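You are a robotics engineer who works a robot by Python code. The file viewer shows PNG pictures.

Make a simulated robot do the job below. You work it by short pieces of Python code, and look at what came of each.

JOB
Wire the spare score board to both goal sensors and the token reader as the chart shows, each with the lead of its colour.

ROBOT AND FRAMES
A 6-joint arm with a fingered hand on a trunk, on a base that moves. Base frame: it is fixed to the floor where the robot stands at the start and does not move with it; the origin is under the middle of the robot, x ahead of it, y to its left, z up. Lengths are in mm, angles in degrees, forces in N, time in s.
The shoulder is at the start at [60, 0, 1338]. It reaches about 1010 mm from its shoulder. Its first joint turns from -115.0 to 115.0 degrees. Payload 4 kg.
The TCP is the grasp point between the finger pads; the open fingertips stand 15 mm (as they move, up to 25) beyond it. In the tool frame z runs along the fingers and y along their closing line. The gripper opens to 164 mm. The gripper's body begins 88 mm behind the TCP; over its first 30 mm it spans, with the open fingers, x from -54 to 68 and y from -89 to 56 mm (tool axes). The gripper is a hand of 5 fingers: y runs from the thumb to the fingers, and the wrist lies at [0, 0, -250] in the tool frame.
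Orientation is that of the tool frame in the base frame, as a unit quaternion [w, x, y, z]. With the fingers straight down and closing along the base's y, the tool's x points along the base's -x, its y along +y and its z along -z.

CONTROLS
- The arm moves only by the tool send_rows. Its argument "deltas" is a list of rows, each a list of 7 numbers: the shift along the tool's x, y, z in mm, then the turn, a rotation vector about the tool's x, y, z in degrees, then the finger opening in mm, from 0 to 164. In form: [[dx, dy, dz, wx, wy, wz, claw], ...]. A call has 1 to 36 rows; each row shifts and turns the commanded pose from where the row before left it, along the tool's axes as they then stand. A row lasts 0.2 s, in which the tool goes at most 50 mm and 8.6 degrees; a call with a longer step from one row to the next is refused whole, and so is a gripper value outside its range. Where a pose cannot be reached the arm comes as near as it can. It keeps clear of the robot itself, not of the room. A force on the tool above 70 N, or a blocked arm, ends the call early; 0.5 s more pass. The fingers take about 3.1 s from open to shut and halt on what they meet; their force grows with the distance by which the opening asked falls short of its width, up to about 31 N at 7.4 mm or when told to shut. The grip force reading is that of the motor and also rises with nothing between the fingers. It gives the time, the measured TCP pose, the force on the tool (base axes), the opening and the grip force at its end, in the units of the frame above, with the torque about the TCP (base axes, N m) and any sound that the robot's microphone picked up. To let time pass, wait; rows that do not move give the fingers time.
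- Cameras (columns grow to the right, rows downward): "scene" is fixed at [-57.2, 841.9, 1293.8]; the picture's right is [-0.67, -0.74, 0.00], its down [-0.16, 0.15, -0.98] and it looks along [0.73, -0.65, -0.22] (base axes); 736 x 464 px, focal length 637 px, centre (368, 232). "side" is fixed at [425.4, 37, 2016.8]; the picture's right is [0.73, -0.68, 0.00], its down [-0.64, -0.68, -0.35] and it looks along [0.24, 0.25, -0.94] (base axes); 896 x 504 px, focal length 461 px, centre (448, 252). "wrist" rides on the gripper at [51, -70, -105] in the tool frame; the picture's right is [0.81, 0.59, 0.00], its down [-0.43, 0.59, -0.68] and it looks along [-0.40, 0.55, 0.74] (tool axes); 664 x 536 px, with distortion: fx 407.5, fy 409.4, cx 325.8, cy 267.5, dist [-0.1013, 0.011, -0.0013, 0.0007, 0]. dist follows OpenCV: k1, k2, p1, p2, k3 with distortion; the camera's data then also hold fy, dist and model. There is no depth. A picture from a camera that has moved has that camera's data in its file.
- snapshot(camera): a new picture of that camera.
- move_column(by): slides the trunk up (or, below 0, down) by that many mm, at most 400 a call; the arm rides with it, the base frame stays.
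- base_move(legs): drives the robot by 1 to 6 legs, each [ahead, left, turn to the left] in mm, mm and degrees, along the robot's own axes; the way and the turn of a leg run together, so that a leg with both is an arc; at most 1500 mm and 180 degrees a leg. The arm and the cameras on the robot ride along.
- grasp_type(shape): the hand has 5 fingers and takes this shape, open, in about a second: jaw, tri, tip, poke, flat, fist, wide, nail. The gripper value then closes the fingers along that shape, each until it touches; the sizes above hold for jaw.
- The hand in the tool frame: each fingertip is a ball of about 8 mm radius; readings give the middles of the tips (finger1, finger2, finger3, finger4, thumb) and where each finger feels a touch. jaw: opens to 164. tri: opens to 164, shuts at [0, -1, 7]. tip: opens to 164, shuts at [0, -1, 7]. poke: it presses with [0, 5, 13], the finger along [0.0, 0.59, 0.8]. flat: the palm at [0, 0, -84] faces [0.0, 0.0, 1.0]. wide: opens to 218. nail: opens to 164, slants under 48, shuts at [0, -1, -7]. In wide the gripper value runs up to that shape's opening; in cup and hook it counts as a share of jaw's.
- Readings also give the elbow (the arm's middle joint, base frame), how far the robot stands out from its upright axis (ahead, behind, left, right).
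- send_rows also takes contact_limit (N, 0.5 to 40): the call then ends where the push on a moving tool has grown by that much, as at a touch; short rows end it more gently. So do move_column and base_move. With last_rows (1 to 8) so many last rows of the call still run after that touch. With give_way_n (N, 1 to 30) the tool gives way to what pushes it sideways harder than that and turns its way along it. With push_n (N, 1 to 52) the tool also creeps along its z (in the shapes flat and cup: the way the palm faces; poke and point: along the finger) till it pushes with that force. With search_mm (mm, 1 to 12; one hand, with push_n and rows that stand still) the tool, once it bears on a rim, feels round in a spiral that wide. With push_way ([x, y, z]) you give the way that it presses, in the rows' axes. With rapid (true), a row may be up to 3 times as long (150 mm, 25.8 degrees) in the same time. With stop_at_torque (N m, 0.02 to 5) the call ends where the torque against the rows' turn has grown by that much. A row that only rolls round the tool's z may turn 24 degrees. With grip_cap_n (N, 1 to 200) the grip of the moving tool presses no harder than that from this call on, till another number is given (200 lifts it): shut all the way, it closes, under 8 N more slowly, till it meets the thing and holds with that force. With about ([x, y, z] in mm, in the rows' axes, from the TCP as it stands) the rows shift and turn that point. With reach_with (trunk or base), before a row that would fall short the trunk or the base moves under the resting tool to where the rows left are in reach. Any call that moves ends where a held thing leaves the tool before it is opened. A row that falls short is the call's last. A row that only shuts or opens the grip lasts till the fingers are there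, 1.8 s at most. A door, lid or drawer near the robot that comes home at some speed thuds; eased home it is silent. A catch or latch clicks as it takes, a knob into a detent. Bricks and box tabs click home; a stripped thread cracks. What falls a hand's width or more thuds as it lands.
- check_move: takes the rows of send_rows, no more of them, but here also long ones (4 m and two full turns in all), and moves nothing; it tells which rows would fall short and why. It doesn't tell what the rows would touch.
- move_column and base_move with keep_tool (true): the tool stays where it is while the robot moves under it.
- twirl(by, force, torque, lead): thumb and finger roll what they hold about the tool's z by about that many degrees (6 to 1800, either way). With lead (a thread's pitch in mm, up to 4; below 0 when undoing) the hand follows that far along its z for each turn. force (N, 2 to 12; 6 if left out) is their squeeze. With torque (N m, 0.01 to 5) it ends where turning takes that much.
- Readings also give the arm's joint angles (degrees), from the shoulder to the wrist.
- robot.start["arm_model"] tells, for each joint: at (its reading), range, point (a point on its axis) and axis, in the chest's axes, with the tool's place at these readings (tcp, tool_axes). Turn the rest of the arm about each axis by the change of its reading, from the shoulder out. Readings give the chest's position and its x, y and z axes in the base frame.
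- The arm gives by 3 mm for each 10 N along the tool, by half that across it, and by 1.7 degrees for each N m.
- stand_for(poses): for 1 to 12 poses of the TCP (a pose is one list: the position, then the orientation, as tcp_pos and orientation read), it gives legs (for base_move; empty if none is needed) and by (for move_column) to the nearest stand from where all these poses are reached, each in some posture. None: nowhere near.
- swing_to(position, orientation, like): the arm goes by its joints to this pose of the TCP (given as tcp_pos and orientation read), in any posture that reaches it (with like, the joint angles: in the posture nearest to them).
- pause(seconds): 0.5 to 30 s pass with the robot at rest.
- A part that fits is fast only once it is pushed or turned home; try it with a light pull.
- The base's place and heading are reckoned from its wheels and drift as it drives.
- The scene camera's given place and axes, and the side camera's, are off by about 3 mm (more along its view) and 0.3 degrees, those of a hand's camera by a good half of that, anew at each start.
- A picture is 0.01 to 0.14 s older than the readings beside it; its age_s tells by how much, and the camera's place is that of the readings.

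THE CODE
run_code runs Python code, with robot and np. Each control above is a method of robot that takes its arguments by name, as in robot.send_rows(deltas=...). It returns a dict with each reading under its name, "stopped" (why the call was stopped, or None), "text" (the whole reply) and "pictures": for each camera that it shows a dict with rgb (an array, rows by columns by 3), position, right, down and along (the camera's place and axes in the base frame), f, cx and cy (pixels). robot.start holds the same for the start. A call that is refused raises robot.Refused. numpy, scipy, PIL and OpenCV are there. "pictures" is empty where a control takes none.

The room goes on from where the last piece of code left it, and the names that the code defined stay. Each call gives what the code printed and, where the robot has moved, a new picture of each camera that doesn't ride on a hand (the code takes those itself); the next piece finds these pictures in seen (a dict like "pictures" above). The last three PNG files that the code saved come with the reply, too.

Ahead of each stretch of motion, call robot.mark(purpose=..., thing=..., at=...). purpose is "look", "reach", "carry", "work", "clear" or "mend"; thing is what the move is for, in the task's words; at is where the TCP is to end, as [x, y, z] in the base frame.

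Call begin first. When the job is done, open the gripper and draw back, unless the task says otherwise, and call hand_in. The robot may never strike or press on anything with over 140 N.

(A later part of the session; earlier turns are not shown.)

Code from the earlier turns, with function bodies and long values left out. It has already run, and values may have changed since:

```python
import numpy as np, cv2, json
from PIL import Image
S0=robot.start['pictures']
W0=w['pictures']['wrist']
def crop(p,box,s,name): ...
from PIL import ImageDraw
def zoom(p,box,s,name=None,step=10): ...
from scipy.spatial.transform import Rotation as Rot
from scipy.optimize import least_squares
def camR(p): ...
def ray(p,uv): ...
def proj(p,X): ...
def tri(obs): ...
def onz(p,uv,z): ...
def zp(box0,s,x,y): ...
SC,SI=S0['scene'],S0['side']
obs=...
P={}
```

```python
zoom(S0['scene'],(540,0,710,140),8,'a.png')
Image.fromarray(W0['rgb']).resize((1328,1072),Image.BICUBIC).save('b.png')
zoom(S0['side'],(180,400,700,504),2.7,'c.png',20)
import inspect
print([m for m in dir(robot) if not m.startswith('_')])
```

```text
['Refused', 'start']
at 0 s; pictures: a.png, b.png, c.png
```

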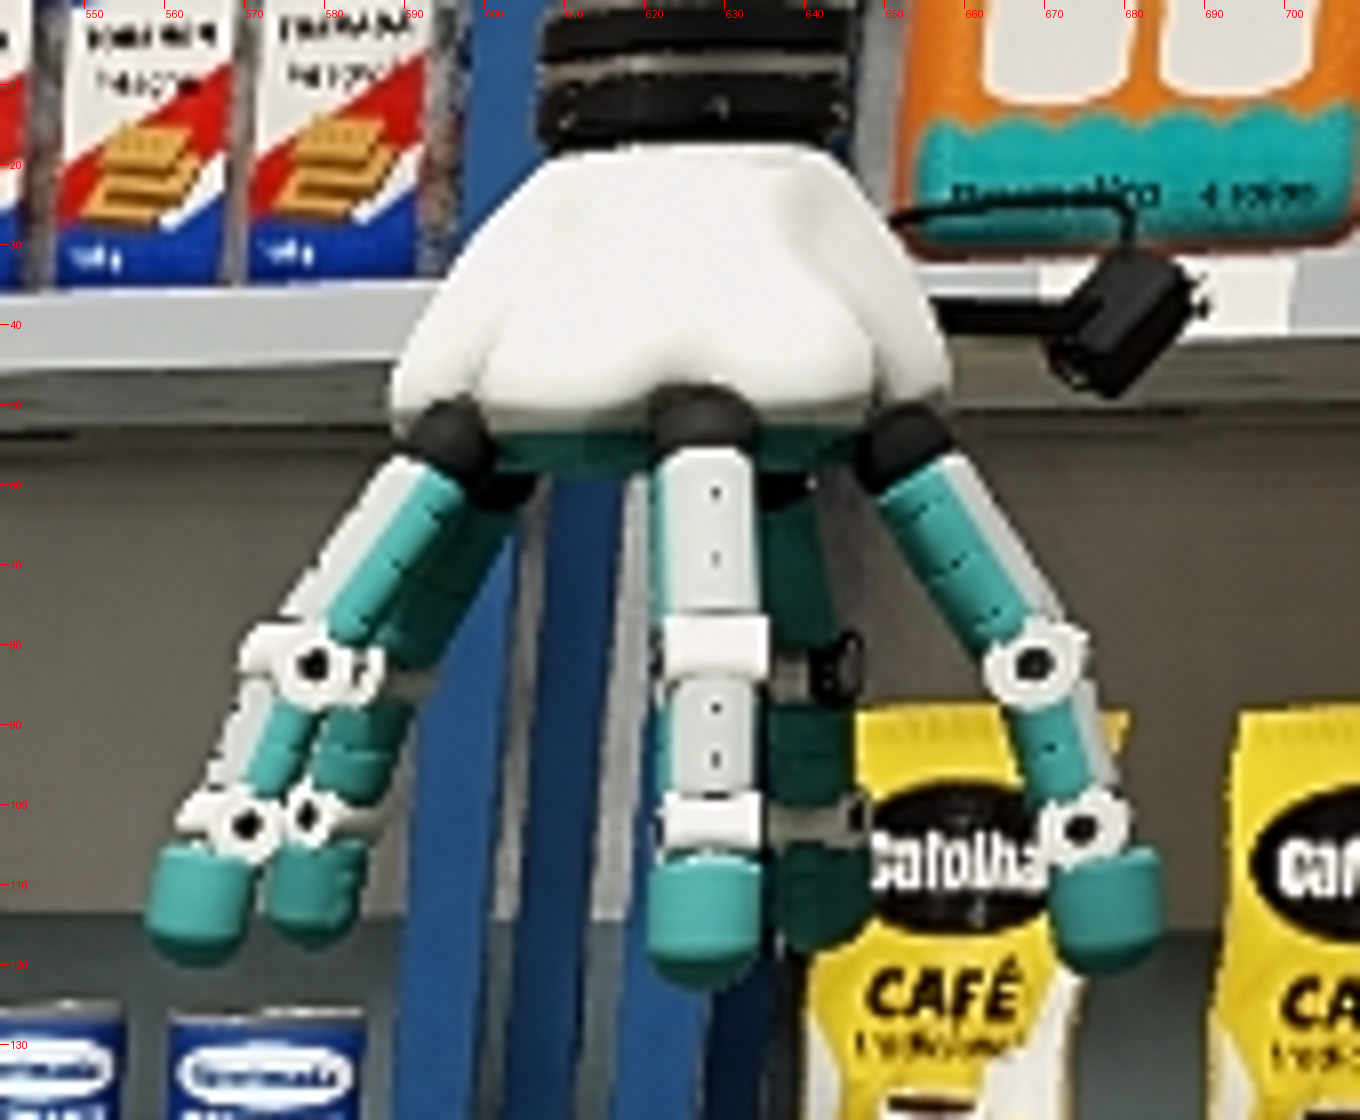

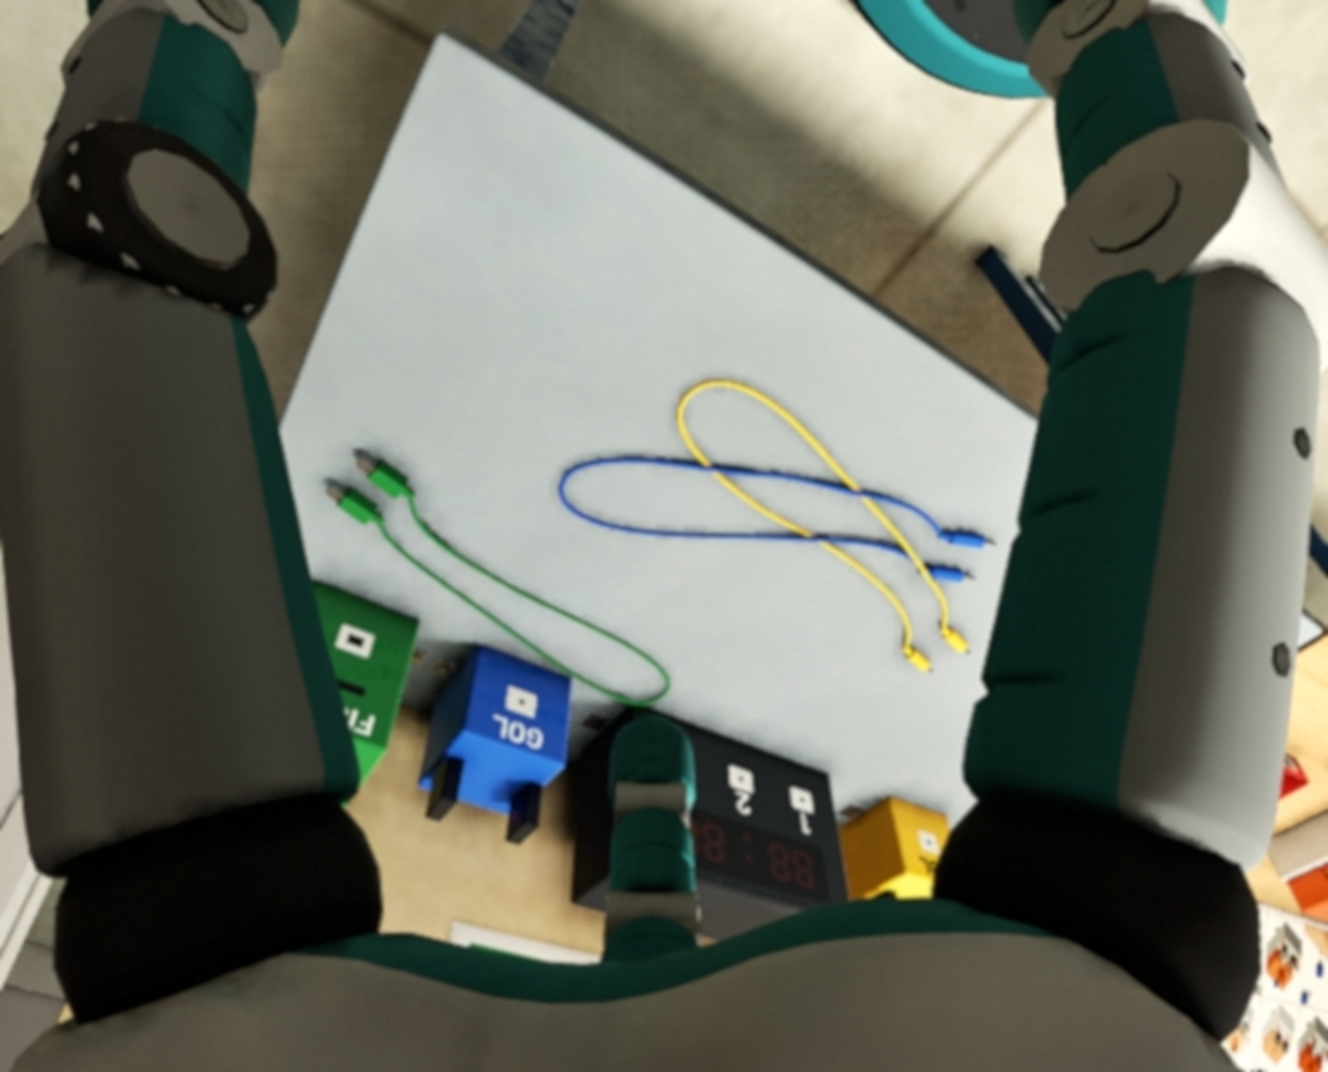

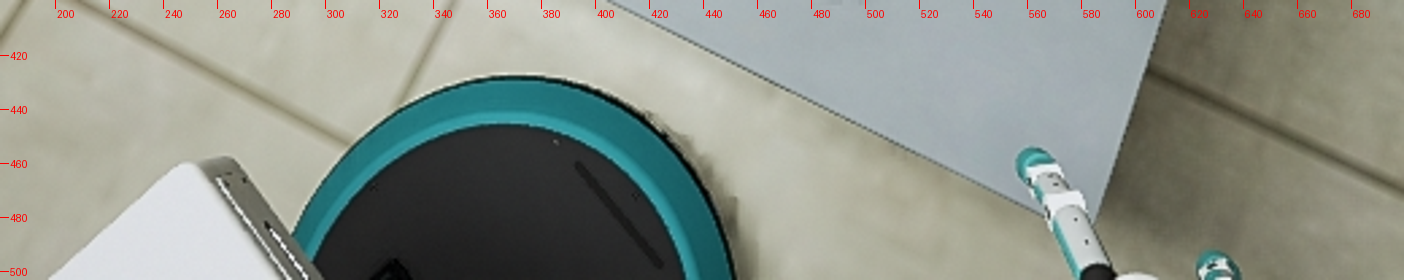

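```python
AM=robot.start['arm_model']
JI=[0,1,3,4,5,6]
Q0=np.array(AM['at'])[JI]; AX=np.array(AM['axis'])[JI]; AX/=np.linalg.norm(AX,axis=1)[:,None]; PT=np.array(AM['point'])[JI]; RNG=np.array(AM['range'])[JI]
CH0=np.array(robot.start['chest position']); CHR=np.array(robot.start['chest axes']).T
def qR(q): return Rot.from_quat([q[1],q[2],q[3],q[0]]).as_matrix()
def Rq(R):
    x,y,z,w=Rot.from_matrix(R).as_quat(); return [float(w),float(x),float(y),float(z)]
TA=np.array(AM['tool_axes']).T
def fk(q,ch=None,allp=False):
    ch=CH0 if ch is None else ch
    R=np.eye(3);t=np.zeros(3);pts=[]
    for i in range(6):
        pts.append(R@PT[i]+t)
        Ri=Rot.from_rotvec(AX[i]*np.radians(q[i]-Q0[i])).as_matrix()
        t=t+R@(PT[i]-Ri@PT[i]);R=R@Ri
    p=CHR@(R@np.array(AM['tcp'])+t)+ch
    if allp: return p,CHR@R@TA,[CHR@a+ch for a in pts]
    return p,CHR@R@TA
def ik(p,R,q0,ch=None,lim=True):
    def f(q):
        a,B=fk(q,ch);return np.r_[(a-p),200*Rot.from_matrix(B@R.T).as_rotvec()]
    if lim: r=least_squares(f,np.clip(q0,RNG[:,0]+.01,RNG[:,1]-.01),bounds=(RNG[:,0],RNG[:,1]))
    else: r=least_squares(f,q0)
    return r.x,np.linalg.norm(r.fun)
def ikall(p,R,ch=None):
    out=[]
    j1=-np.degrees(np.arctan2(p[1],p[0]-60))
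    for j4 in(-135,-45,45,135):
        for j5 in(-40,40):
            q,e=ik(p,R,np.array([j1,40,90,j4,j5,0.]),ch,False)
            q=(q+180)%360-180
            if e<.5 and not any(np.abs(q-o).max()<1 for o in out): out.append(q)
    return [(q,bool(np.all((q>=RNG[:,0])&(q<=RNG[:,1])))) for q in out]
UP=np.array([0,0,1.])
def dvec(a): return np.array([np.cos(np.radians(a)),np.sin(np.radians(a)),0])
def Rg(a,th):
    d=dvec(a);s,c=np.sin(np.radians(th)),np.cos(np.radians(th))
    z=d*s-UP*c;y=-d*c-UP*s
    return np.c_[np.cross(y,z),y,z]
print(fk(Q0))
for k,o in {
'g1tip':[(SI,zp((570,315),16,640,465)),(W0,zp((150,212),14,192,430)),(SC,zp((385,270),20,525,315))],
'g1tail':[(SI,zp((570,315),16,372,252)),(W0,zp((150,212),14,565,680)),(SC,zp((385,270),20,250,378))],
'g2tip':[(SI,zp((570,315),16,482,668)),(W0,zp((150,212),14,398,228)),(SC,zp((385,270),20,828,392))],
'g2tail':[(SI,zp((570,315),16,225,460)),(W0,zp((150,212),14,778,495)),(SC,zp((385,270),20,560,458))]}.items():
    obs[k]=o;P[k],r=tri(o);print(k,P[k],r)
P['b1tail']=P['b1tip']+P['b2tail']-P['b2tip']
PIN=np.array([0,20,13.5])
for k in['g1','g2','y1','y2','b1','b2']:
    d=P[k+'tip']-P[k+'tail'];a=np.degrees(np.arctan2(d[1],d[0]))
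    p=P[k+'tail']+15*dvec(a);R=Rg(a,58)
    print(k,round(a,1),round(np.linalg.norm(d),1),p)
    for dz in(0,110):
        for q,ok in ikall(p-R@PIN,R,CH0+dz*UP):print('   ',dz,q,ok)
for k in['sy','s1','s2','s3','sb','sg']:
    R=Rg(21.8,58);p=P[k]-22*dvec(21.8)
    print(k)
    for dz in(0,110):
        for q,ok in ikall(p-R@PIN,R,CH0+dz*UP):print('   ',dz,q,ok)
```

```text
(array([ 463.33, -196.42, 1257.14]), array([[-1.,  0., -0.],
       [ 0.,  1., -0.],
       [ 0., -0., -1.]]))
g1tip [843.27 -98.38 882.  ] [ 0.45 -2.44 -0.27  0.99  3.08  1.58]
g1tail [835.67 -49.7  885.81] [ 0.43 -1.76 -0.49  1.8   3.1   2.26]
g2tip [ 802.89 -102.58  881.97] [ 0.9  -2.4  -0.1   1.16  3.27  1.7 ]
g2tail [795.13 -54.44 886.3 ] [ 0.28 -2.07 -0.64  1.72  3.36  2.15]
g1 -81.1 49.4 [837.99 -64.52 885.81]
g2 -80.8 49.0 [797.52 -69.25 886.3 ]
y1 96.3 49.7 [562.78 355.98 886.15]
    0 [ -15.32   73.91   82.9   -95.87  -57.34 -152.5 ] True
    0 [-15.33  73.91  82.89  84.13  57.35  27.52] True
    110 [ -15.32   91.58   65.52  -95.68  -57.31 -152.84] True
    110 [-15.33  91.59  65.5   84.31  57.32  27.18] True
y2 96.8 50.2 [523.57 350.65 886.56]
    0 [ -15.88   71.12   91.01  -92.43  -56.95 -158.81] True
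    0 [-15.88  71.12  91.    87.57  56.96  21.2 ] True
    110 [ -15.88   88.49   74.75  -91.7   -56.91 -160.14] True
    110 [-15.89  88.49  74.74  88.3   56.92  19.88] True
b1 132.8 50.9 [502.92 263.55 885.97]
    0 [ -10.32   78.94   69.84 -132.86  -77.46 -153.4 ] True
    0 [-10.33  78.94  69.84  47.15  77.46  26.62] True
    110 [ -10.32   98.08   48.93 -133.13  -78.66 -152.08] True
    110 [-10.33  98.09  48.92  46.87  78.66  27.94] True
    110 [ -10.32  137.8   -25.33 -132.85 -102.59 -126.99] False
b2 132.8 50.9 [473.99 236.3  885.44]
    0 [  -8.12   75.65   78.35 -133.67  -74.64 -158.06] True
    0 [-8.13 75.65 78.35 46.34 74.64 21.95] True
    110 [  -8.12   93.67   60.02 -133.73  -74.86 -157.83] True
    110 [-8.13 93.68 60.01 46.28 74.86 22.19] True
    110 [  -8.12  145.34  -36.42 -133.32 -106.52 -125.76] False
sy
    0 [ -54.28   83.66   50.53 -104.62   28.07  -54.9 ] True
    0 [-54.28  83.66  50.53  75.4  -28.07 125.08] True
s1
    0 [ -38.52   72.18   76.45 -149.71   28.92  -18.04] True
    0 [-38.53  72.17  76.46  30.3  -28.92 161.95] True
    110 [ -38.52   89.38   60.19 -150.55   29.74  -17.07] True
    110 [-38.53  89.38  60.2   29.46 -29.75 162.91] True
s2
    0 [ -30.83   70.42   80.92 -164.54   29.92   -8.67] False
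    0 [-30.84  70.41  80.93  15.48 -29.93 171.31] True
    110 [ -30.83   87.37   65.45 -165.19   31.35   -7.91] False
    110 [-30.84  87.36  65.47  14.82 -31.36 172.07] False
s3
    0 [ -22.93   69.54   82.73 -178.12   30.28   -1.03] False
    0 [-22.93  69.54  82.74   1.9  -30.28 178.95] False
    110 [ -22.93   86.38   67.62 -178.21   32.01   -0.93] False
    110 [-22.93  86.38  67.64   1.81 -32.02 179.06] False
sb
    0 [ -6.43  71.87  77.41 152.51  29.17  16.14] True
    0 [  -6.43   71.87   77.42  -27.47  -29.17 -163.88] True
    110 [ -6.43  89.03  61.29 153.34  30.09  15.18] True
    110 [  -6.43   89.03   61.31  -26.64  -30.1  -164.84] True
sg
    0 [   6.97   79.49   59.95  -61.65  -27.63 -137.58] True
    0 [  6.97  79.49  59.94 118.33  27.63  42.46] True
    110 [   6.97   99.71   37.06  -66.36  -26.46 -132.29] True
    110 [  6.97  99.72  37.04 113.61  26.46  47.75] True
at 0 s; pictures: none, as the robot has not moved
```

```python
AN=21.8;N=dvec(AN);T=dvec(AN+90)
def Rz(a): return Rot.from_euler('z',a,degrees=True).as_matrix()
def Rh(a,th,low): # low: tool-frame azimuth of the finger pair that is lowest
    return Rg(a,th)@Rz(90-low)
def pinv(low,y=20,z=13.5): return np.array([y*np.cos(np.radians(low)),y*np.sin(np.radians(low)),z])
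poses={}
for k in['g1','g2','y1','y2','b1','b2']:
    d=P[k+'tip']-P[k+'tail'];a=np.degrees(np.arctan2(d[1],d[0]));poses[k]=(P[k+'tail']+15*dvec(a),a)
for k in['sy','s1','s2','s3','sb','sg']: poses[k]=(P[k]-22*N,AN)
def solveB(k,low,ch,th=58):
    p,a=poses[k];R=Rh(a,th,low);p=p-R@pinv(low)
    j1=-np.degrees(np.arctan2(p[1]-ch[1],p[0]-ch[0]-60))
    j4=float(np.clip(-(a+j1)*1.3,-120,120))
    q,e=ik(p,R,np.array([j1,70,75,j4,-45,-110. if low>90 else 110.]),ch,False)
    return q,e
for low in(162,):
  for (dn,dt,dz) in[(80,0,0),(80,0,-80),(80,100,0),(80,100,-80),(80,160,-60)]:
    ch=CH0+dn*N+dt*T+dz*UP
    print(low,dn,dt,dz)
    for k in poses:
        q,e=solveB(k,low,ch);print('  ',k,q,round(e,1),round(min((q-RNG[:,0]).min(),(RNG[:,1]-q).min()),1))
```

```text
162 80 0 0
   g1 [ -9.79  93.45  37.6  115.73 -70.26  54.75] 0.0 10.7
   g2 [-10.    84.51  56.7  111.94 -66.09  64.73] 0.0 14.9
   y1 [ -14.21   68.79   99.18  -89.73  -57.14 -237.77] 0.0 -65.8
   y2 [ -14.77   67.16  105.85  -86.46  -57.3  -243.78] 0.0 -71.8
   b1 [  -8.56   71.94   88.67 -131.75  -70.03 -235.03] 0.0 -63.0
   b2 [  -5.89   69.99   95.12 -132.81  -67.58 -239.18] 0.0 -67.2
   sy [ -58.35   73.74   72.62   61.55  -35.05 -287.06] 0.0 -115.1
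   s1 [ -41.09   65.48   94.     26.41  -39.02 -262.6 ] 0.0 -90.6
   s2 [ -32.29   64.16   98.13   13.7   -40.66 -256.88] 0.0 -84.9
   s3 [ -23.12   63.42   99.84    1.69  -41.26 -252.58] 0.0 -80.6
   sb [  -4.05   65.29   94.87  -24.04  -39.41 -242.63] 0.0 -70.6
   sg [  10.79   71.     79.79  -51.38  -35.78 -225.29] 0.0 -53.3
162 80 0 -80
   g1 [ -9.79  79.55  52.51 115.4  -69.82  55.72] 0.0 11.2
   g2 [-10.    72.59  67.3  112.48 -66.58  63.4 ] 0.0 14.4
   y1 [ -14.21   56.59  107.32  -92.34  -57.21 -232.96] 0.0 -61.0
   y2 [ -14.77   54.52  114.07  -89.31  -57.14 -238.52] 0.0 -66.5
   b1 [  -8.56   60.23   96.92 -132.62  -72.35 -232.33] 0.0 -60.3
   b2 [  -5.89   58.01  103.3  -133.88  -70.2  -236.21] 0.0 -64.2
   sy [ -58.35   62.9    80.15   65.9   -33.58 -292.33] 0.0 -120.3
   s1 [ -41.09   54.06  100.83   29.26  -34.96 -266.17] 0.0 -94.2
   s2 [ -32.29   52.49  104.95   15.23  -35.98 -258.83] 0.0 -86.8
   s3 [ -23.12   51.67  106.61    1.88  -36.29 -252.83] 0.0 -80.8
   sb [  -4.05   53.81  101.73  -26.64  -35.23 -239.36] 0.0 -67.4
   sg [  10.79   60.05   87.02  -55.7   -33.58 -220.04] 0.0 -48.0
162 80 100 0
   g1 [ -1.77 106.45  11.8  116.28 -69.04  39.48] 4.0 9.8
   g2 [ -1.55  89.72  45.32 109.34 -62.97  56.15] 0.0 18.0
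   y1 [  -2.51   70.03   94.72 -102.86  -60.23 -234.41] 0.0 -62.4
   y2 [  -2.07   68.08  101.78 -100.88  -59.39 -240.24] 0.0 -68.2
   b1 [   1.64   74.37   81.66 -141.36  -75.93 -234.61] 0.0 -62.6
   b2 [   4.71   72.32   87.71 -143.3   -73.47 -238.09] 0.0 -66.1
   sy [ -49.98   68.34   86.02   42.01  -36.75 -271.97] 0.0 -100.0
   s1 [ -30.01   63.88   98.8    10.66  -40.9  -255.73] 0.0 -83.7
   s2 [ -20.63   63.65   99.72   -1.51  -41.37 -251.5 ] 0.0 -79.5
   s3 [ -11.45   63.92   98.29  -13.55  -40.58 -247.17] 0.0 -75.2
   sb [   5.94   68.29   86.53  -41.02  -36.97 -232.78] 0.0 -60.8
   sg [  18.39   78.09   63.09  -72.52  -35.02 -207.17] 0.0 -35.2
162 80 100 -80
   g1 [ -1.85  86.26  38.8  113.97 -67.09  46.11] 0.0 13.9
   g2 [ -1.55  76.88  58.03 109.4  -63.01  56.02] 0.0 18.0
   y1 [  -2.51   58.07  102.88 -104.93  -61.14 -230.18] 0.0 -58.2
   y2 [  -2.07   55.72  109.93 -103.27  -60.27 -235.49] 0.0 -63.5
   b1 [   1.64   62.84   90.14 -141.79  -78.32 -232.67] 0.0 -60.7
   b2 [   4.72   60.63   96.   -143.85  -76.2  -236.  ] 0.0 -64.0
   sy [ -49.98   57.27   92.98   46.06  -33.79 -276.93] 0.0 -104.9
   s1 [ -30.01   52.18  105.61   11.86  -36.11 -257.26] 0.0 -85.3
   s2 [ -20.63   51.88  106.55   -1.68  -36.44 -251.28] 0.0 -79.3
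   s3 [ -11.45   52.26  105.07  -15.08  -35.85 -245.22] 0.0 -73.2
   sb [   5.94   57.17   93.52  -44.97  -33.95 -227.93] 0.0 -55.9
   sg [  18.39   67.11   71.43  -76.19  -34.31 -202.7 ] 0.0 -30.7
162 80 160 -60
   g1 [   2.67  101.67   11.8   116.64  -67.54 -327.  ] 4.3 -155.0
   g2 [   3.14   84.54   45.54  109.24  -61.35 -310.43] 0.0 -138.4
   y1 [   3.85   62.59   96.51 -111.47  -63.78 -228.96] 0.0 -57.0
   y2 [   4.76   60.11  103.76 -110.51  -62.5  -234.14] 0.0 -62.1
   b1 [   7.12   68.1    82.1  -146.53  -82.09 -233.16] 0.0 -61.2
   b2 [  10.3    65.9    87.79 -148.85  -79.95 -236.33] 0.0 -64.3
   sy [ -44.22   57.72   97.05   33.78  -35.55 -268.24] 0.0 -96.2
   s1 [ -23.     54.72  105.1     1.66  -37.82 -252.68] 0.0 -80.7
   s2 [ -13.61   55.13  104.12  -11.44  -37.54 -247.26] 0.0 -75.3
   s3 [  -4.79   56.2   100.77  -24.72  -36.4  -240.89] 0.0 -68.9
   sb [  11.19   62.81   85.02  -55.28  -34.19 -220.95] 0.0 -48.9
   sg [  22.27   76.08   56.15  -88.34  -36.17 -191.23] 0.0 -19.2
at 0 s; pictures: none, as the robot has not moved
```

```python
LOW=162;TH=58
PV=pinv(LOW)
def nt(p): p=np.asarray(p);return np.array([p@N,p@T,p[2]])
ch=CH0+np.array([90,0,0])
p,a=poses['g2'];R=Rh(a,TH,LOW)
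hov=p-R@PV+135*UP-50*dvec(a)
qh,e=ik(hov,R,np.array([-10,70,65,110,-65,65.]),ch);print(hov,qh,e)
for s in np.linspace(0,1,11):
    pp,RR,pts=fk(Q0+(qh-Q0)*s,ch,True);print(round(s,1),nt(pp),nt(pts[4]),RR[:,2])
print(robot.stand_for(poses=[list(map(float,poses[k][0]-Rh(poses[k][1],TH,LOW)@PV))+Rq(Rh(poses[k][1],TH,LOW)) for k in poses])['text'])
for k,uv in {'panelTL':(0,0),'tabNL':(237,315),'tabNR':(590,482),'tabFR':(657,255)}.items(): print(k,nt(onz(SI,uv,879)))
```

```text
[ 789.43  -19.04 1045.42] [-17.42  64.82  73.4  117.88 -71.7   64.  ] 5.797305484005808e-13
0.0 [ 440.81 -387.87 1257.14] [ 441.03 -387.66 1507.14] [-0. -0. -1.]
0.1 [ 548.43 -392.69 1244.39] [ 486.28 -383.79 1486.38] [ 0.24  0.06 -0.97]
0.2 [ 645.08 -397.11 1240.94] [ 531.4  -373.91 1462.39] [ 0.46  0.08 -0.89]
0.3 [ 725.44 -403.25 1240.55] [ 575.38 -357.95 1435.3 ] [ 0.62  0.05 -0.78]
0.4 [ 786.05 -411.03 1236.9 ] [ 617.23 -335.98 1405.32] [ 0.74 -0.03 -0.67]
0.5 [ 825.13 -418.16 1224.98] [ 655.94 -308.28 1372.63] [ 0.79 -0.16 -0.59]
0.6 [ 842.29 -420.79 1202.2 ] [ 690.57 -275.26 1337.48] [ 0.78 -0.32 -0.54]
0.7 [ 838.4  -414.46 1168.88] [ 720.23 -237.52 1300.14] [ 0.7  -0.48 -0.52]
0.8 [ 815.44 -395.26 1128.09] [ 744.16 -195.8  1260.89] [ 0.56 -0.63 -0.53]
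0.9 [ 776.53 -360.8  1084.95] [ 761.7  -150.97 1220.04] [ 0.37 -0.76 -0.54]
1.0 [ 725.9  -310.85 1045.42] [ 772.35 -104.01 1177.93] [ 0.13 -0.84 -0.53]
legs: [[225.0, 75.0, 0.0]]
by: 0.0
panelTL [ 967.01 1765.99  879.  ]
tabNL [414.24 460.49 879.  ]
tabNR [ 430.66 -462.43  879.  ]
tabFR [1014.75 -446.79  879.  ]
at 0 s; pictures: scene, side
```

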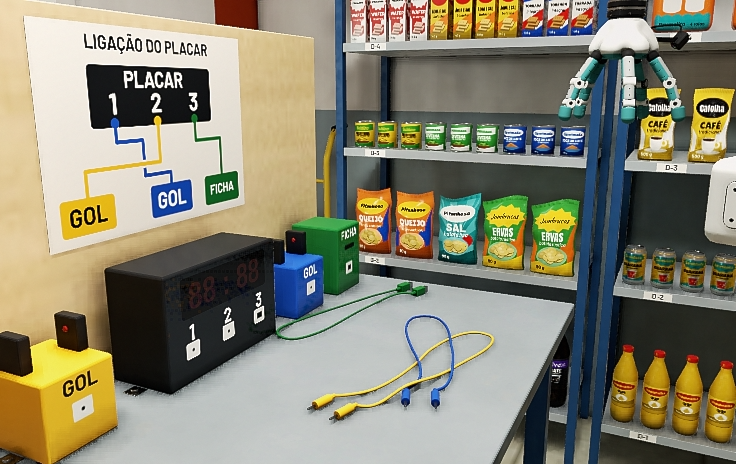

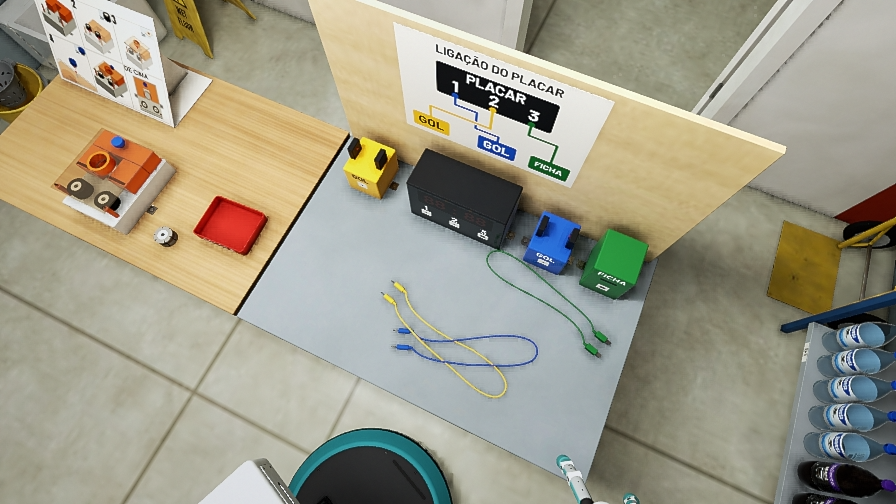

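```python
LOG=[];WP=[]
def st(r,show=True):
    global CUR
    CUR=r;LOG.append({k:v for k,v in r.items() if k!='pictures'})
    if show:
        print('t',r.get('clock'),'tcp',r['tcp_pos'],'nt',nt(r['tcp_pos']),'F',r['ft_force'],'M',r['torque'],'w',r['width'],'gf',r['finger_force'],'stop',r['stopped'])
        print('  q',r['joint angles'],'chest',r['chest position'])
    return r
def cur(): return np.array(CUR['tcp_pos'],float),qR(CUR['orientation'])
def wsnap(name=None,s=2):
    w=robot.snapshot(camera='wrist')['pictures']['wrist'];w=dict(w)
    w['tcp'],w['R']=cur();w['tips']=np.array(CUR['fingertips']);WP.append(w)
    if name: Image.fromarray(w['rgb']).resize((int(664*s),int(536*s)),Image.BICUBIC).save(name)
    print('wrist pic',len(WP)-1)
    return w
W0=dict(W0);W0['tcp']=np.array(robot.start['tcp_pos']);W0['R']=qR(robot.start['orientation']);W0['tips']=np.array(robot.start['fingertips']);WP.append(W0)
robot.mark(purpose='reach',thing='green lead, first plug',at=[float(x) for x in hov])
r=st(robot.base_move(legs=[[90,0,0]]));print(r['text'])
q7=[float(x) for x in [qh[0],qh[1],0,qh[2],qh[3],qh[4],qh[5]]]
r=st(robot.swing_to(position=[float(x) for x in hov],orientation=Rq(R),like=q7));print(r['text'])
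w=wsnap('w.png')
```

```text
t 1.6 tcp [554.5, -194.6, 1255.5] nt [ 442.58 -386.61 1255.5 ] F [-1.1, -0.2, -1.0] M [0.0, 0.0, -0.01] w 163.9 gf 0.0 stop None
  q [26.0, 7.2, 0.0, 114.1, -0.1, 58.7, -115.9] chest [91.6, 0.9, 1336.8]
clock: 1.6
tcp_pos: [554.5, -194.6, 1255.5]
orientation: [-0.001, -0.001, 1.0, -0.001]
ft_force: [-1.1, -0.2, -1.0]
torque: [0.0, 0.0, -0.01]
width: 163.9
finger_force: 0.0
shape: jaw
fingertips: [[85.1, -28.5, 6.9], [52.8, 71.9, 7.4], [-53.1, 73.4, 7.8], [-85.1, -29.0, 7.5], [-0.2, -90.6, 7.2]]
joint angles: [26.0, 7.2, 0.0, 114.1, -0.1, 58.7, -115.9]
elbow: [227.2, -33.5, 1684.0]
trunk travel left (down, up): [-866.0, 124.0]
robot x, y, heading: [90.4, 4.5, -0.0]
stands out: [561.0, 317.0, 308.0, 308.0]
chest position: [91.6, 0.9, 1336.8]
chest axes: [[1.0, 0.0018, -0.0015], [-0.0018, 1.0, -0.0002], [0.0015, 0.0002, 1.0]]
t 7.4 tcp [789.5, -20.7, 1045.5] nt [ 725.35 -312.41 1045.5 ] F [-0.7, 0.0, -0.7] M [0.02, -0.01, -0.05] w 163.9 gf 0.1 stop None
  q [-17.2, 64.1, 0.0, 74.4, 117.6, -71.3, 64.4] chest [92.6, 3.4, 1336.9]
clock: 7.4
tcp_pos: [789.5, -20.7, 1045.5]
orientation: [-0.252, -0.57, 0.663, -0.415]
ft_force: [-0.7, 0.0, -0.7]
torque: [0.02, -0.01, -0.05]
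width: 163.9
finger_force: 0.1
shape: jaw
fingertips: [[85.6, -28.0, 7.6], [52.8, 71.9, 7.4], [-53.1, 73.4, 7.8], [-85.1, -29.0, 7.5], [-0.2, -90.6, 7.2]]
joint angles: [-17.2, 64.1, 0.0, 74.4, 117.6, -71.3, 64.4]
elbow: [466.3, 98.3, 1459.8]
trunk travel left (down, up): [-866.0, 124.0]
robot x, y, heading: [90.4, 4.5, -0.0]
stands out: [799.0, 317.0, 308.0, 308.0]
chest position: [92.6, 3.4, 1336.9]
chest axes: [[1.0, 0.0018, -0.0022], [-0.0018, 1.0, -0.0015], [0.0022, 0.0015, 1.0]]
wrist pic 1
at 7 s; pictures: scene, side, w.png
```

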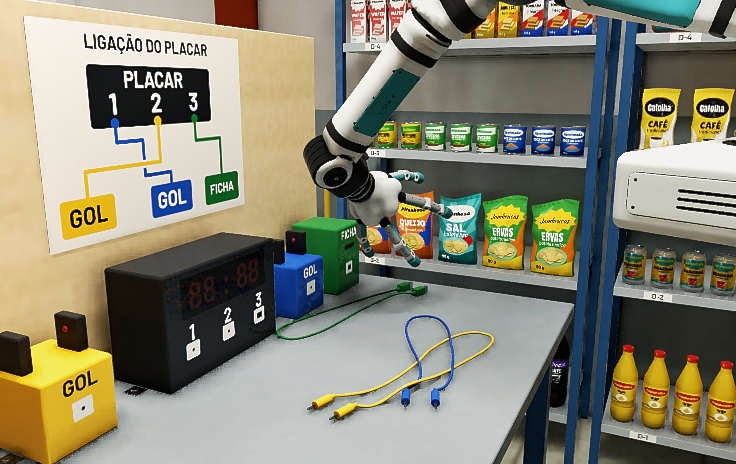

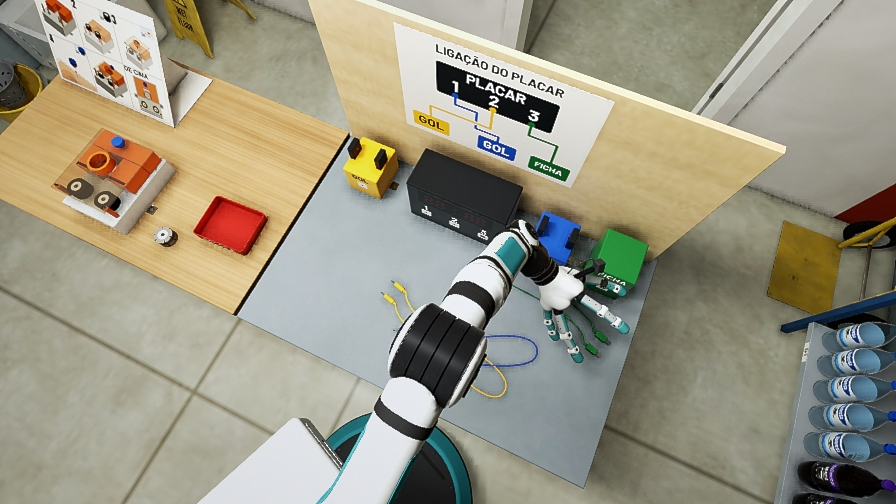

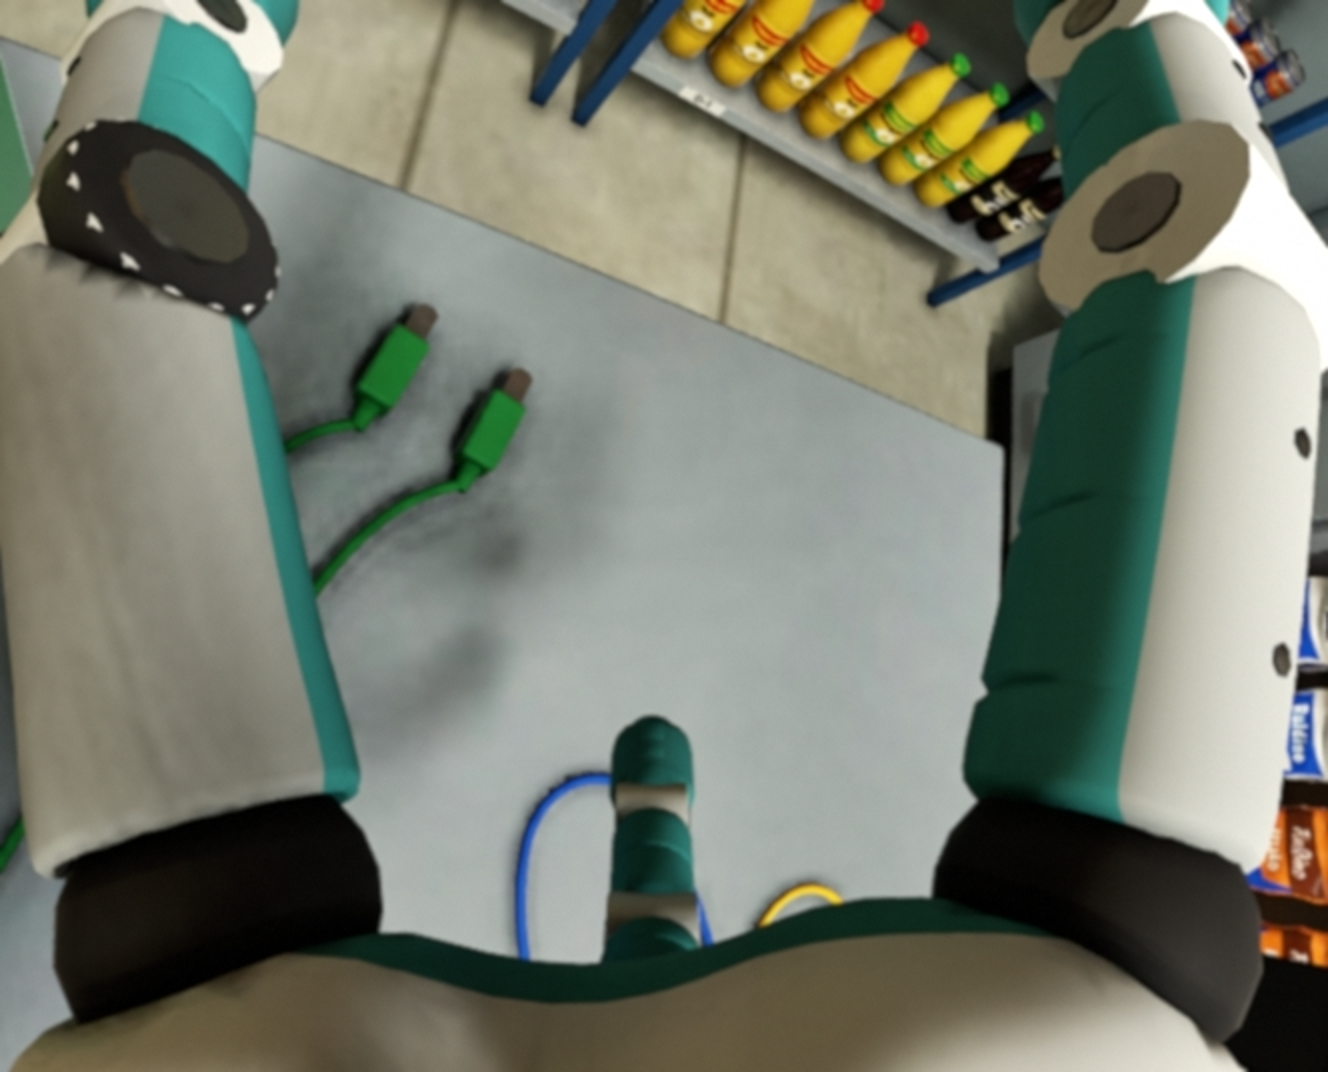

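```python
W1=WP[1]
zoom(W1,(160,140,280,260),9,'a.png')
print({k:v for k,v in W1.items() if k not in('rgb',)})
for k in['g1tip','g1tail','g2tip','g2tail']: print(k,proj(W1,P[k]))
for w in WP:
    print((w['position']-w['tcp'])@w['R'], (camR(w)@w['R']).round(4).tolist())
S1=seen
zoom(seen['scene'],(290,110,470,300),6,'b.png')
zoom(seen['side'],(500,210,650,380),6,'c.png')
```

```text
{'position': array([ 831.1,   40.1, 1159.7]), 'right': array([-0.75, -0.44,  0.5 ]), 'down': array([-0.57,  0.81, -0.15]), 'along': array([-0.34, -0.39, -0.85]), 'f': 407.5, 'cx': 325.8, 'cy': 267.5, 'fy': 409.4, 'dist': array([-0.1 ,  0.01, -0.  ,  0.  ,  0.  ]), 'model': 'radial', 'age_s': 0.1, 'tcp': array([ 789.5,  -20.7, 1045.5]), 'R': array([[-0.22, -0.96,  0.14],
       [-0.55,  0.01, -0.84],
       [ 0.81, -0.26, -0.53]]), 'tips': array([[ 85.6, -28. ,   7.6],
       [ 52.8,  71.9,   7.4],
       [-53.1,  73.4,   7.8],
       [-85.1, -29. ,   7.5],
       [ -0.2, -90.6,   7.2]])}
g1tip [204.72 157.39]
g1tail [175.22 214.15]
g2tip [252.56 188.34]
g2tail [228.62 244.15]
[  51.01  -70.41 -105.16] [[0.8097, 0.5868, 0.0001], [-0.4307, 0.5945, -0.679], [-0.3986, 0.5497, 0.7342]]
[  49.65  -69.8  -105.51] [[0.8084, 0.5887, -0.0011], [-0.4324, 0.5925, -0.6797], [-0.3994, 0.5499, 0.7334]]
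at 7 s; pictures: a.png, b.png, c.png
```

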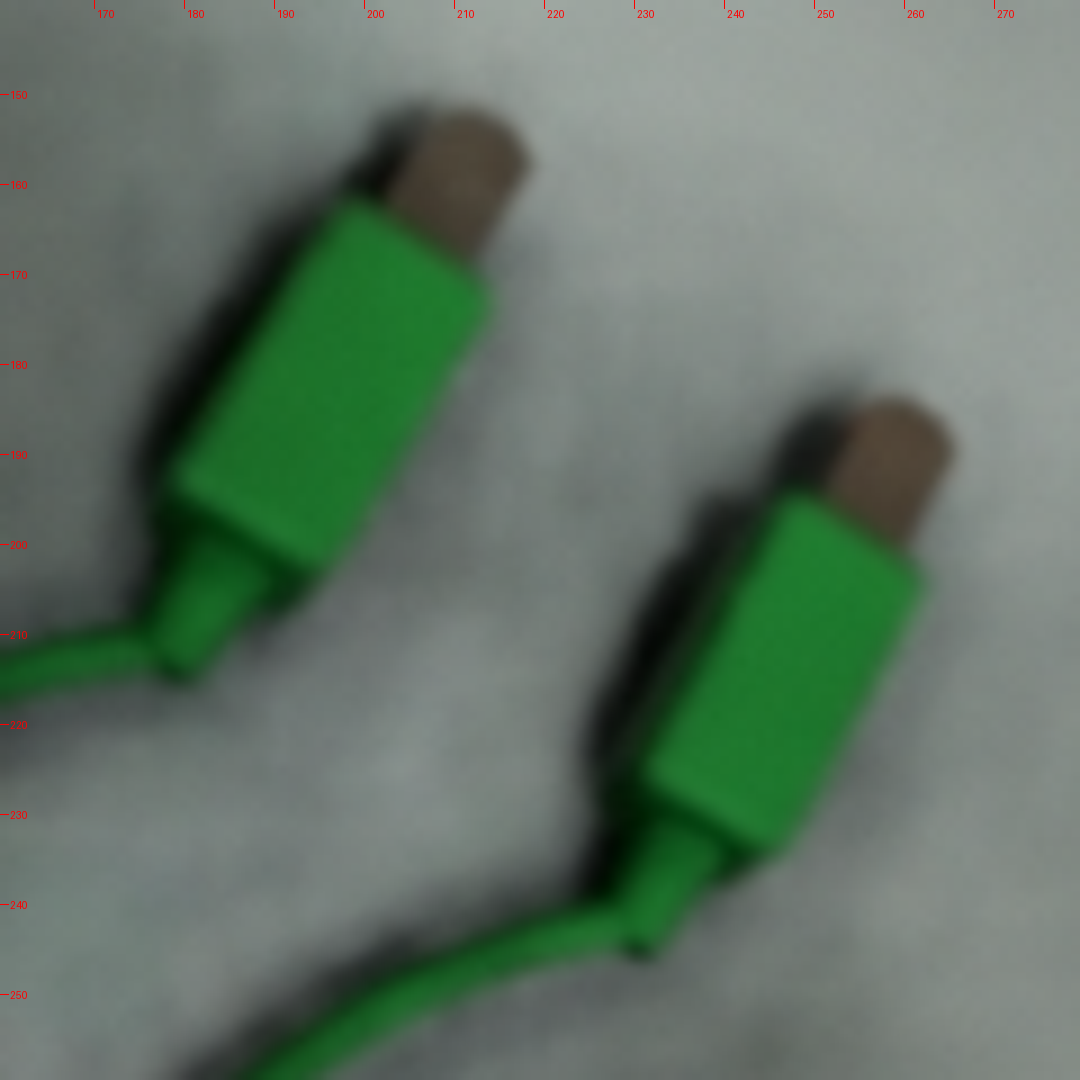

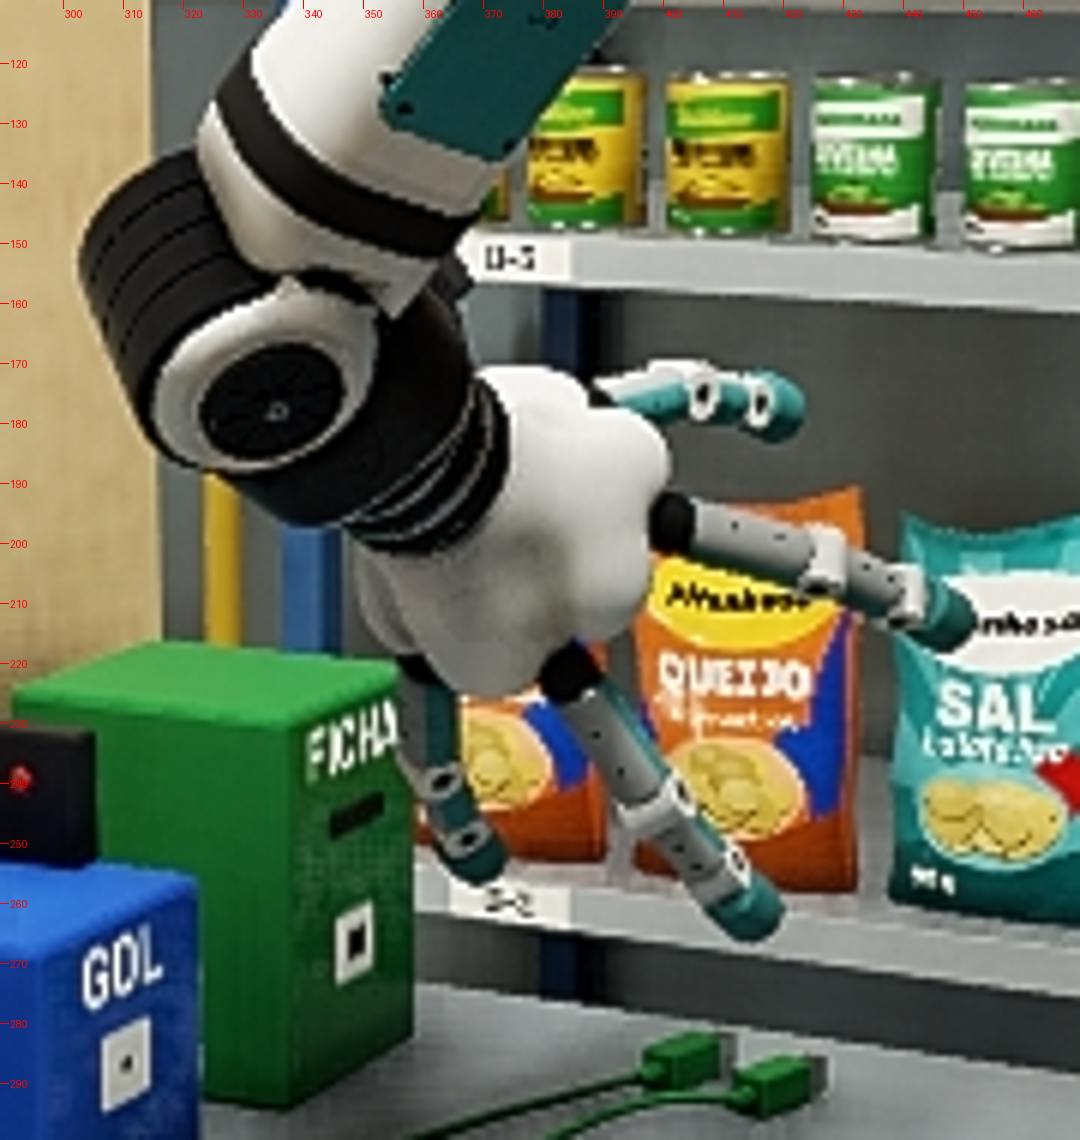

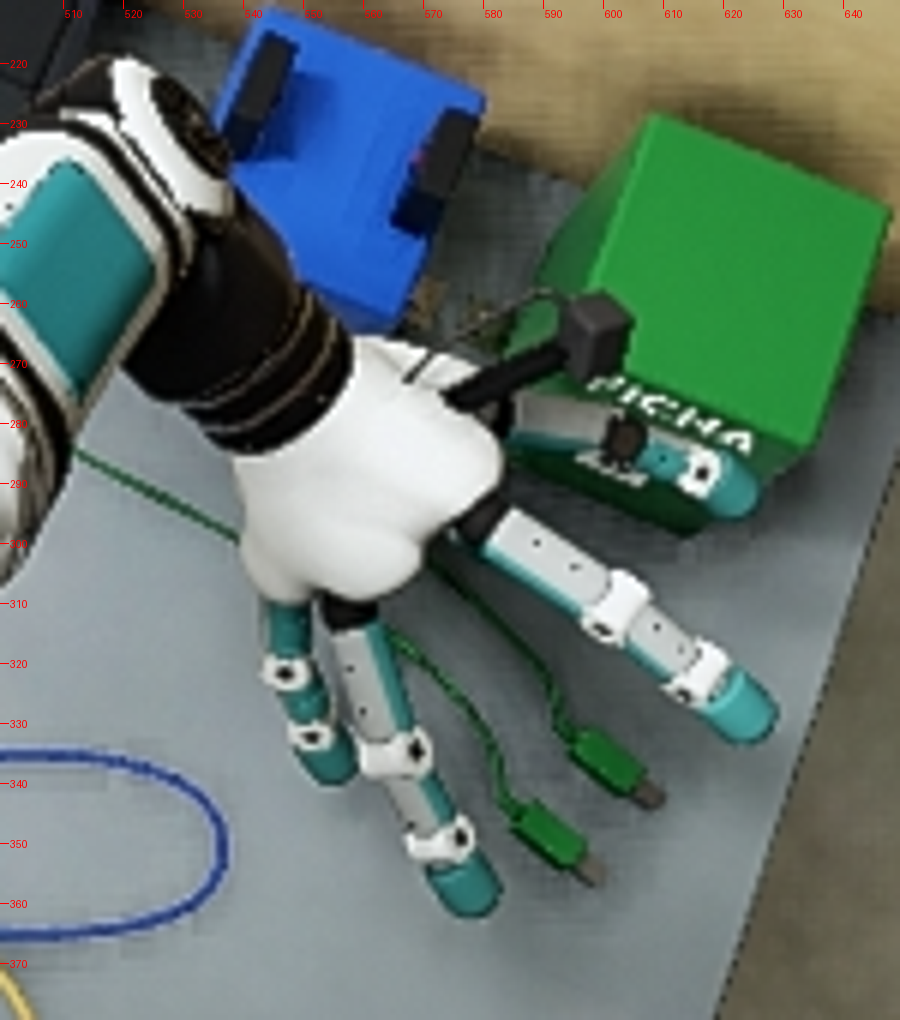

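```python
def rect(p,c,ex,ey,half,res=12):
    hx,hy=half if isinstance(half,tuple) else (half,half)
    xs=np.arange(-hx,hx,1/res);ys=np.arange(-hy,hy,1/res)
    X,Y=np.meshgrid(xs,ys)
    pts=np.asarray(c)+X[...,None]*ex-Y[...,None]*ey
    uv=proj(p,pts.reshape(-1,3)).reshape(*X.shape,2).astype(np.float32)
    im=cv2.remap(p['rgb'],uv[...,0],uv[...,1],cv2.INTER_CUBIC)
    im=np.ascontiguousarray(im)
    for k in range(-int(hx)//5*5,int(hx)+1,5):
        x=int((k+hx)*res);cv2.line(im,(x,0),(x,14 if k else 30),(255,0,0),1)
    for k in range(-int(hy)//5*5,int(hy)+1,5):
        y=int((k+hy)*res);cv2.line(im,(0,y),(14 if k else 30,y),(255,0,0),1)
    return im
def onpl(p,uv,c,n):
    o,d=ray(p,uv);return o+d*((np.asarray(c)-o)@n)/(d@n)
ims=[]
for k,i in[('s3',0),('sg',0),('sg',2),('sb',0),('sb',2),('s2',0)]:
    p,uv=obs[k][i];ims.append(rect(p,onpl(p,uv,P[k],N),-T,UP,20))
Image.fromarray(np.vstack([np.hstack(ims[:3]),np.hstack(ims[3:])])).save('a.png')
d=dvec(-81);l=dvec(9)
ims=[]
for p in(SC,W0):
    c=(P['g2tip']+P['g2tail'])/2
    ims.append(rect(p,c,d,UP,(40,22),12))
Image.fromarray(np.vstack(ims)).save('b.png')
c=(P['g2tip']+P['g2tail'])/2;c[2]=892
Image.fromarray(rect(W1,c,d,l,(45,60),10)).save('c.png')
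```

```text
at 7 s; pictures: a.png, b.png, c.png
```

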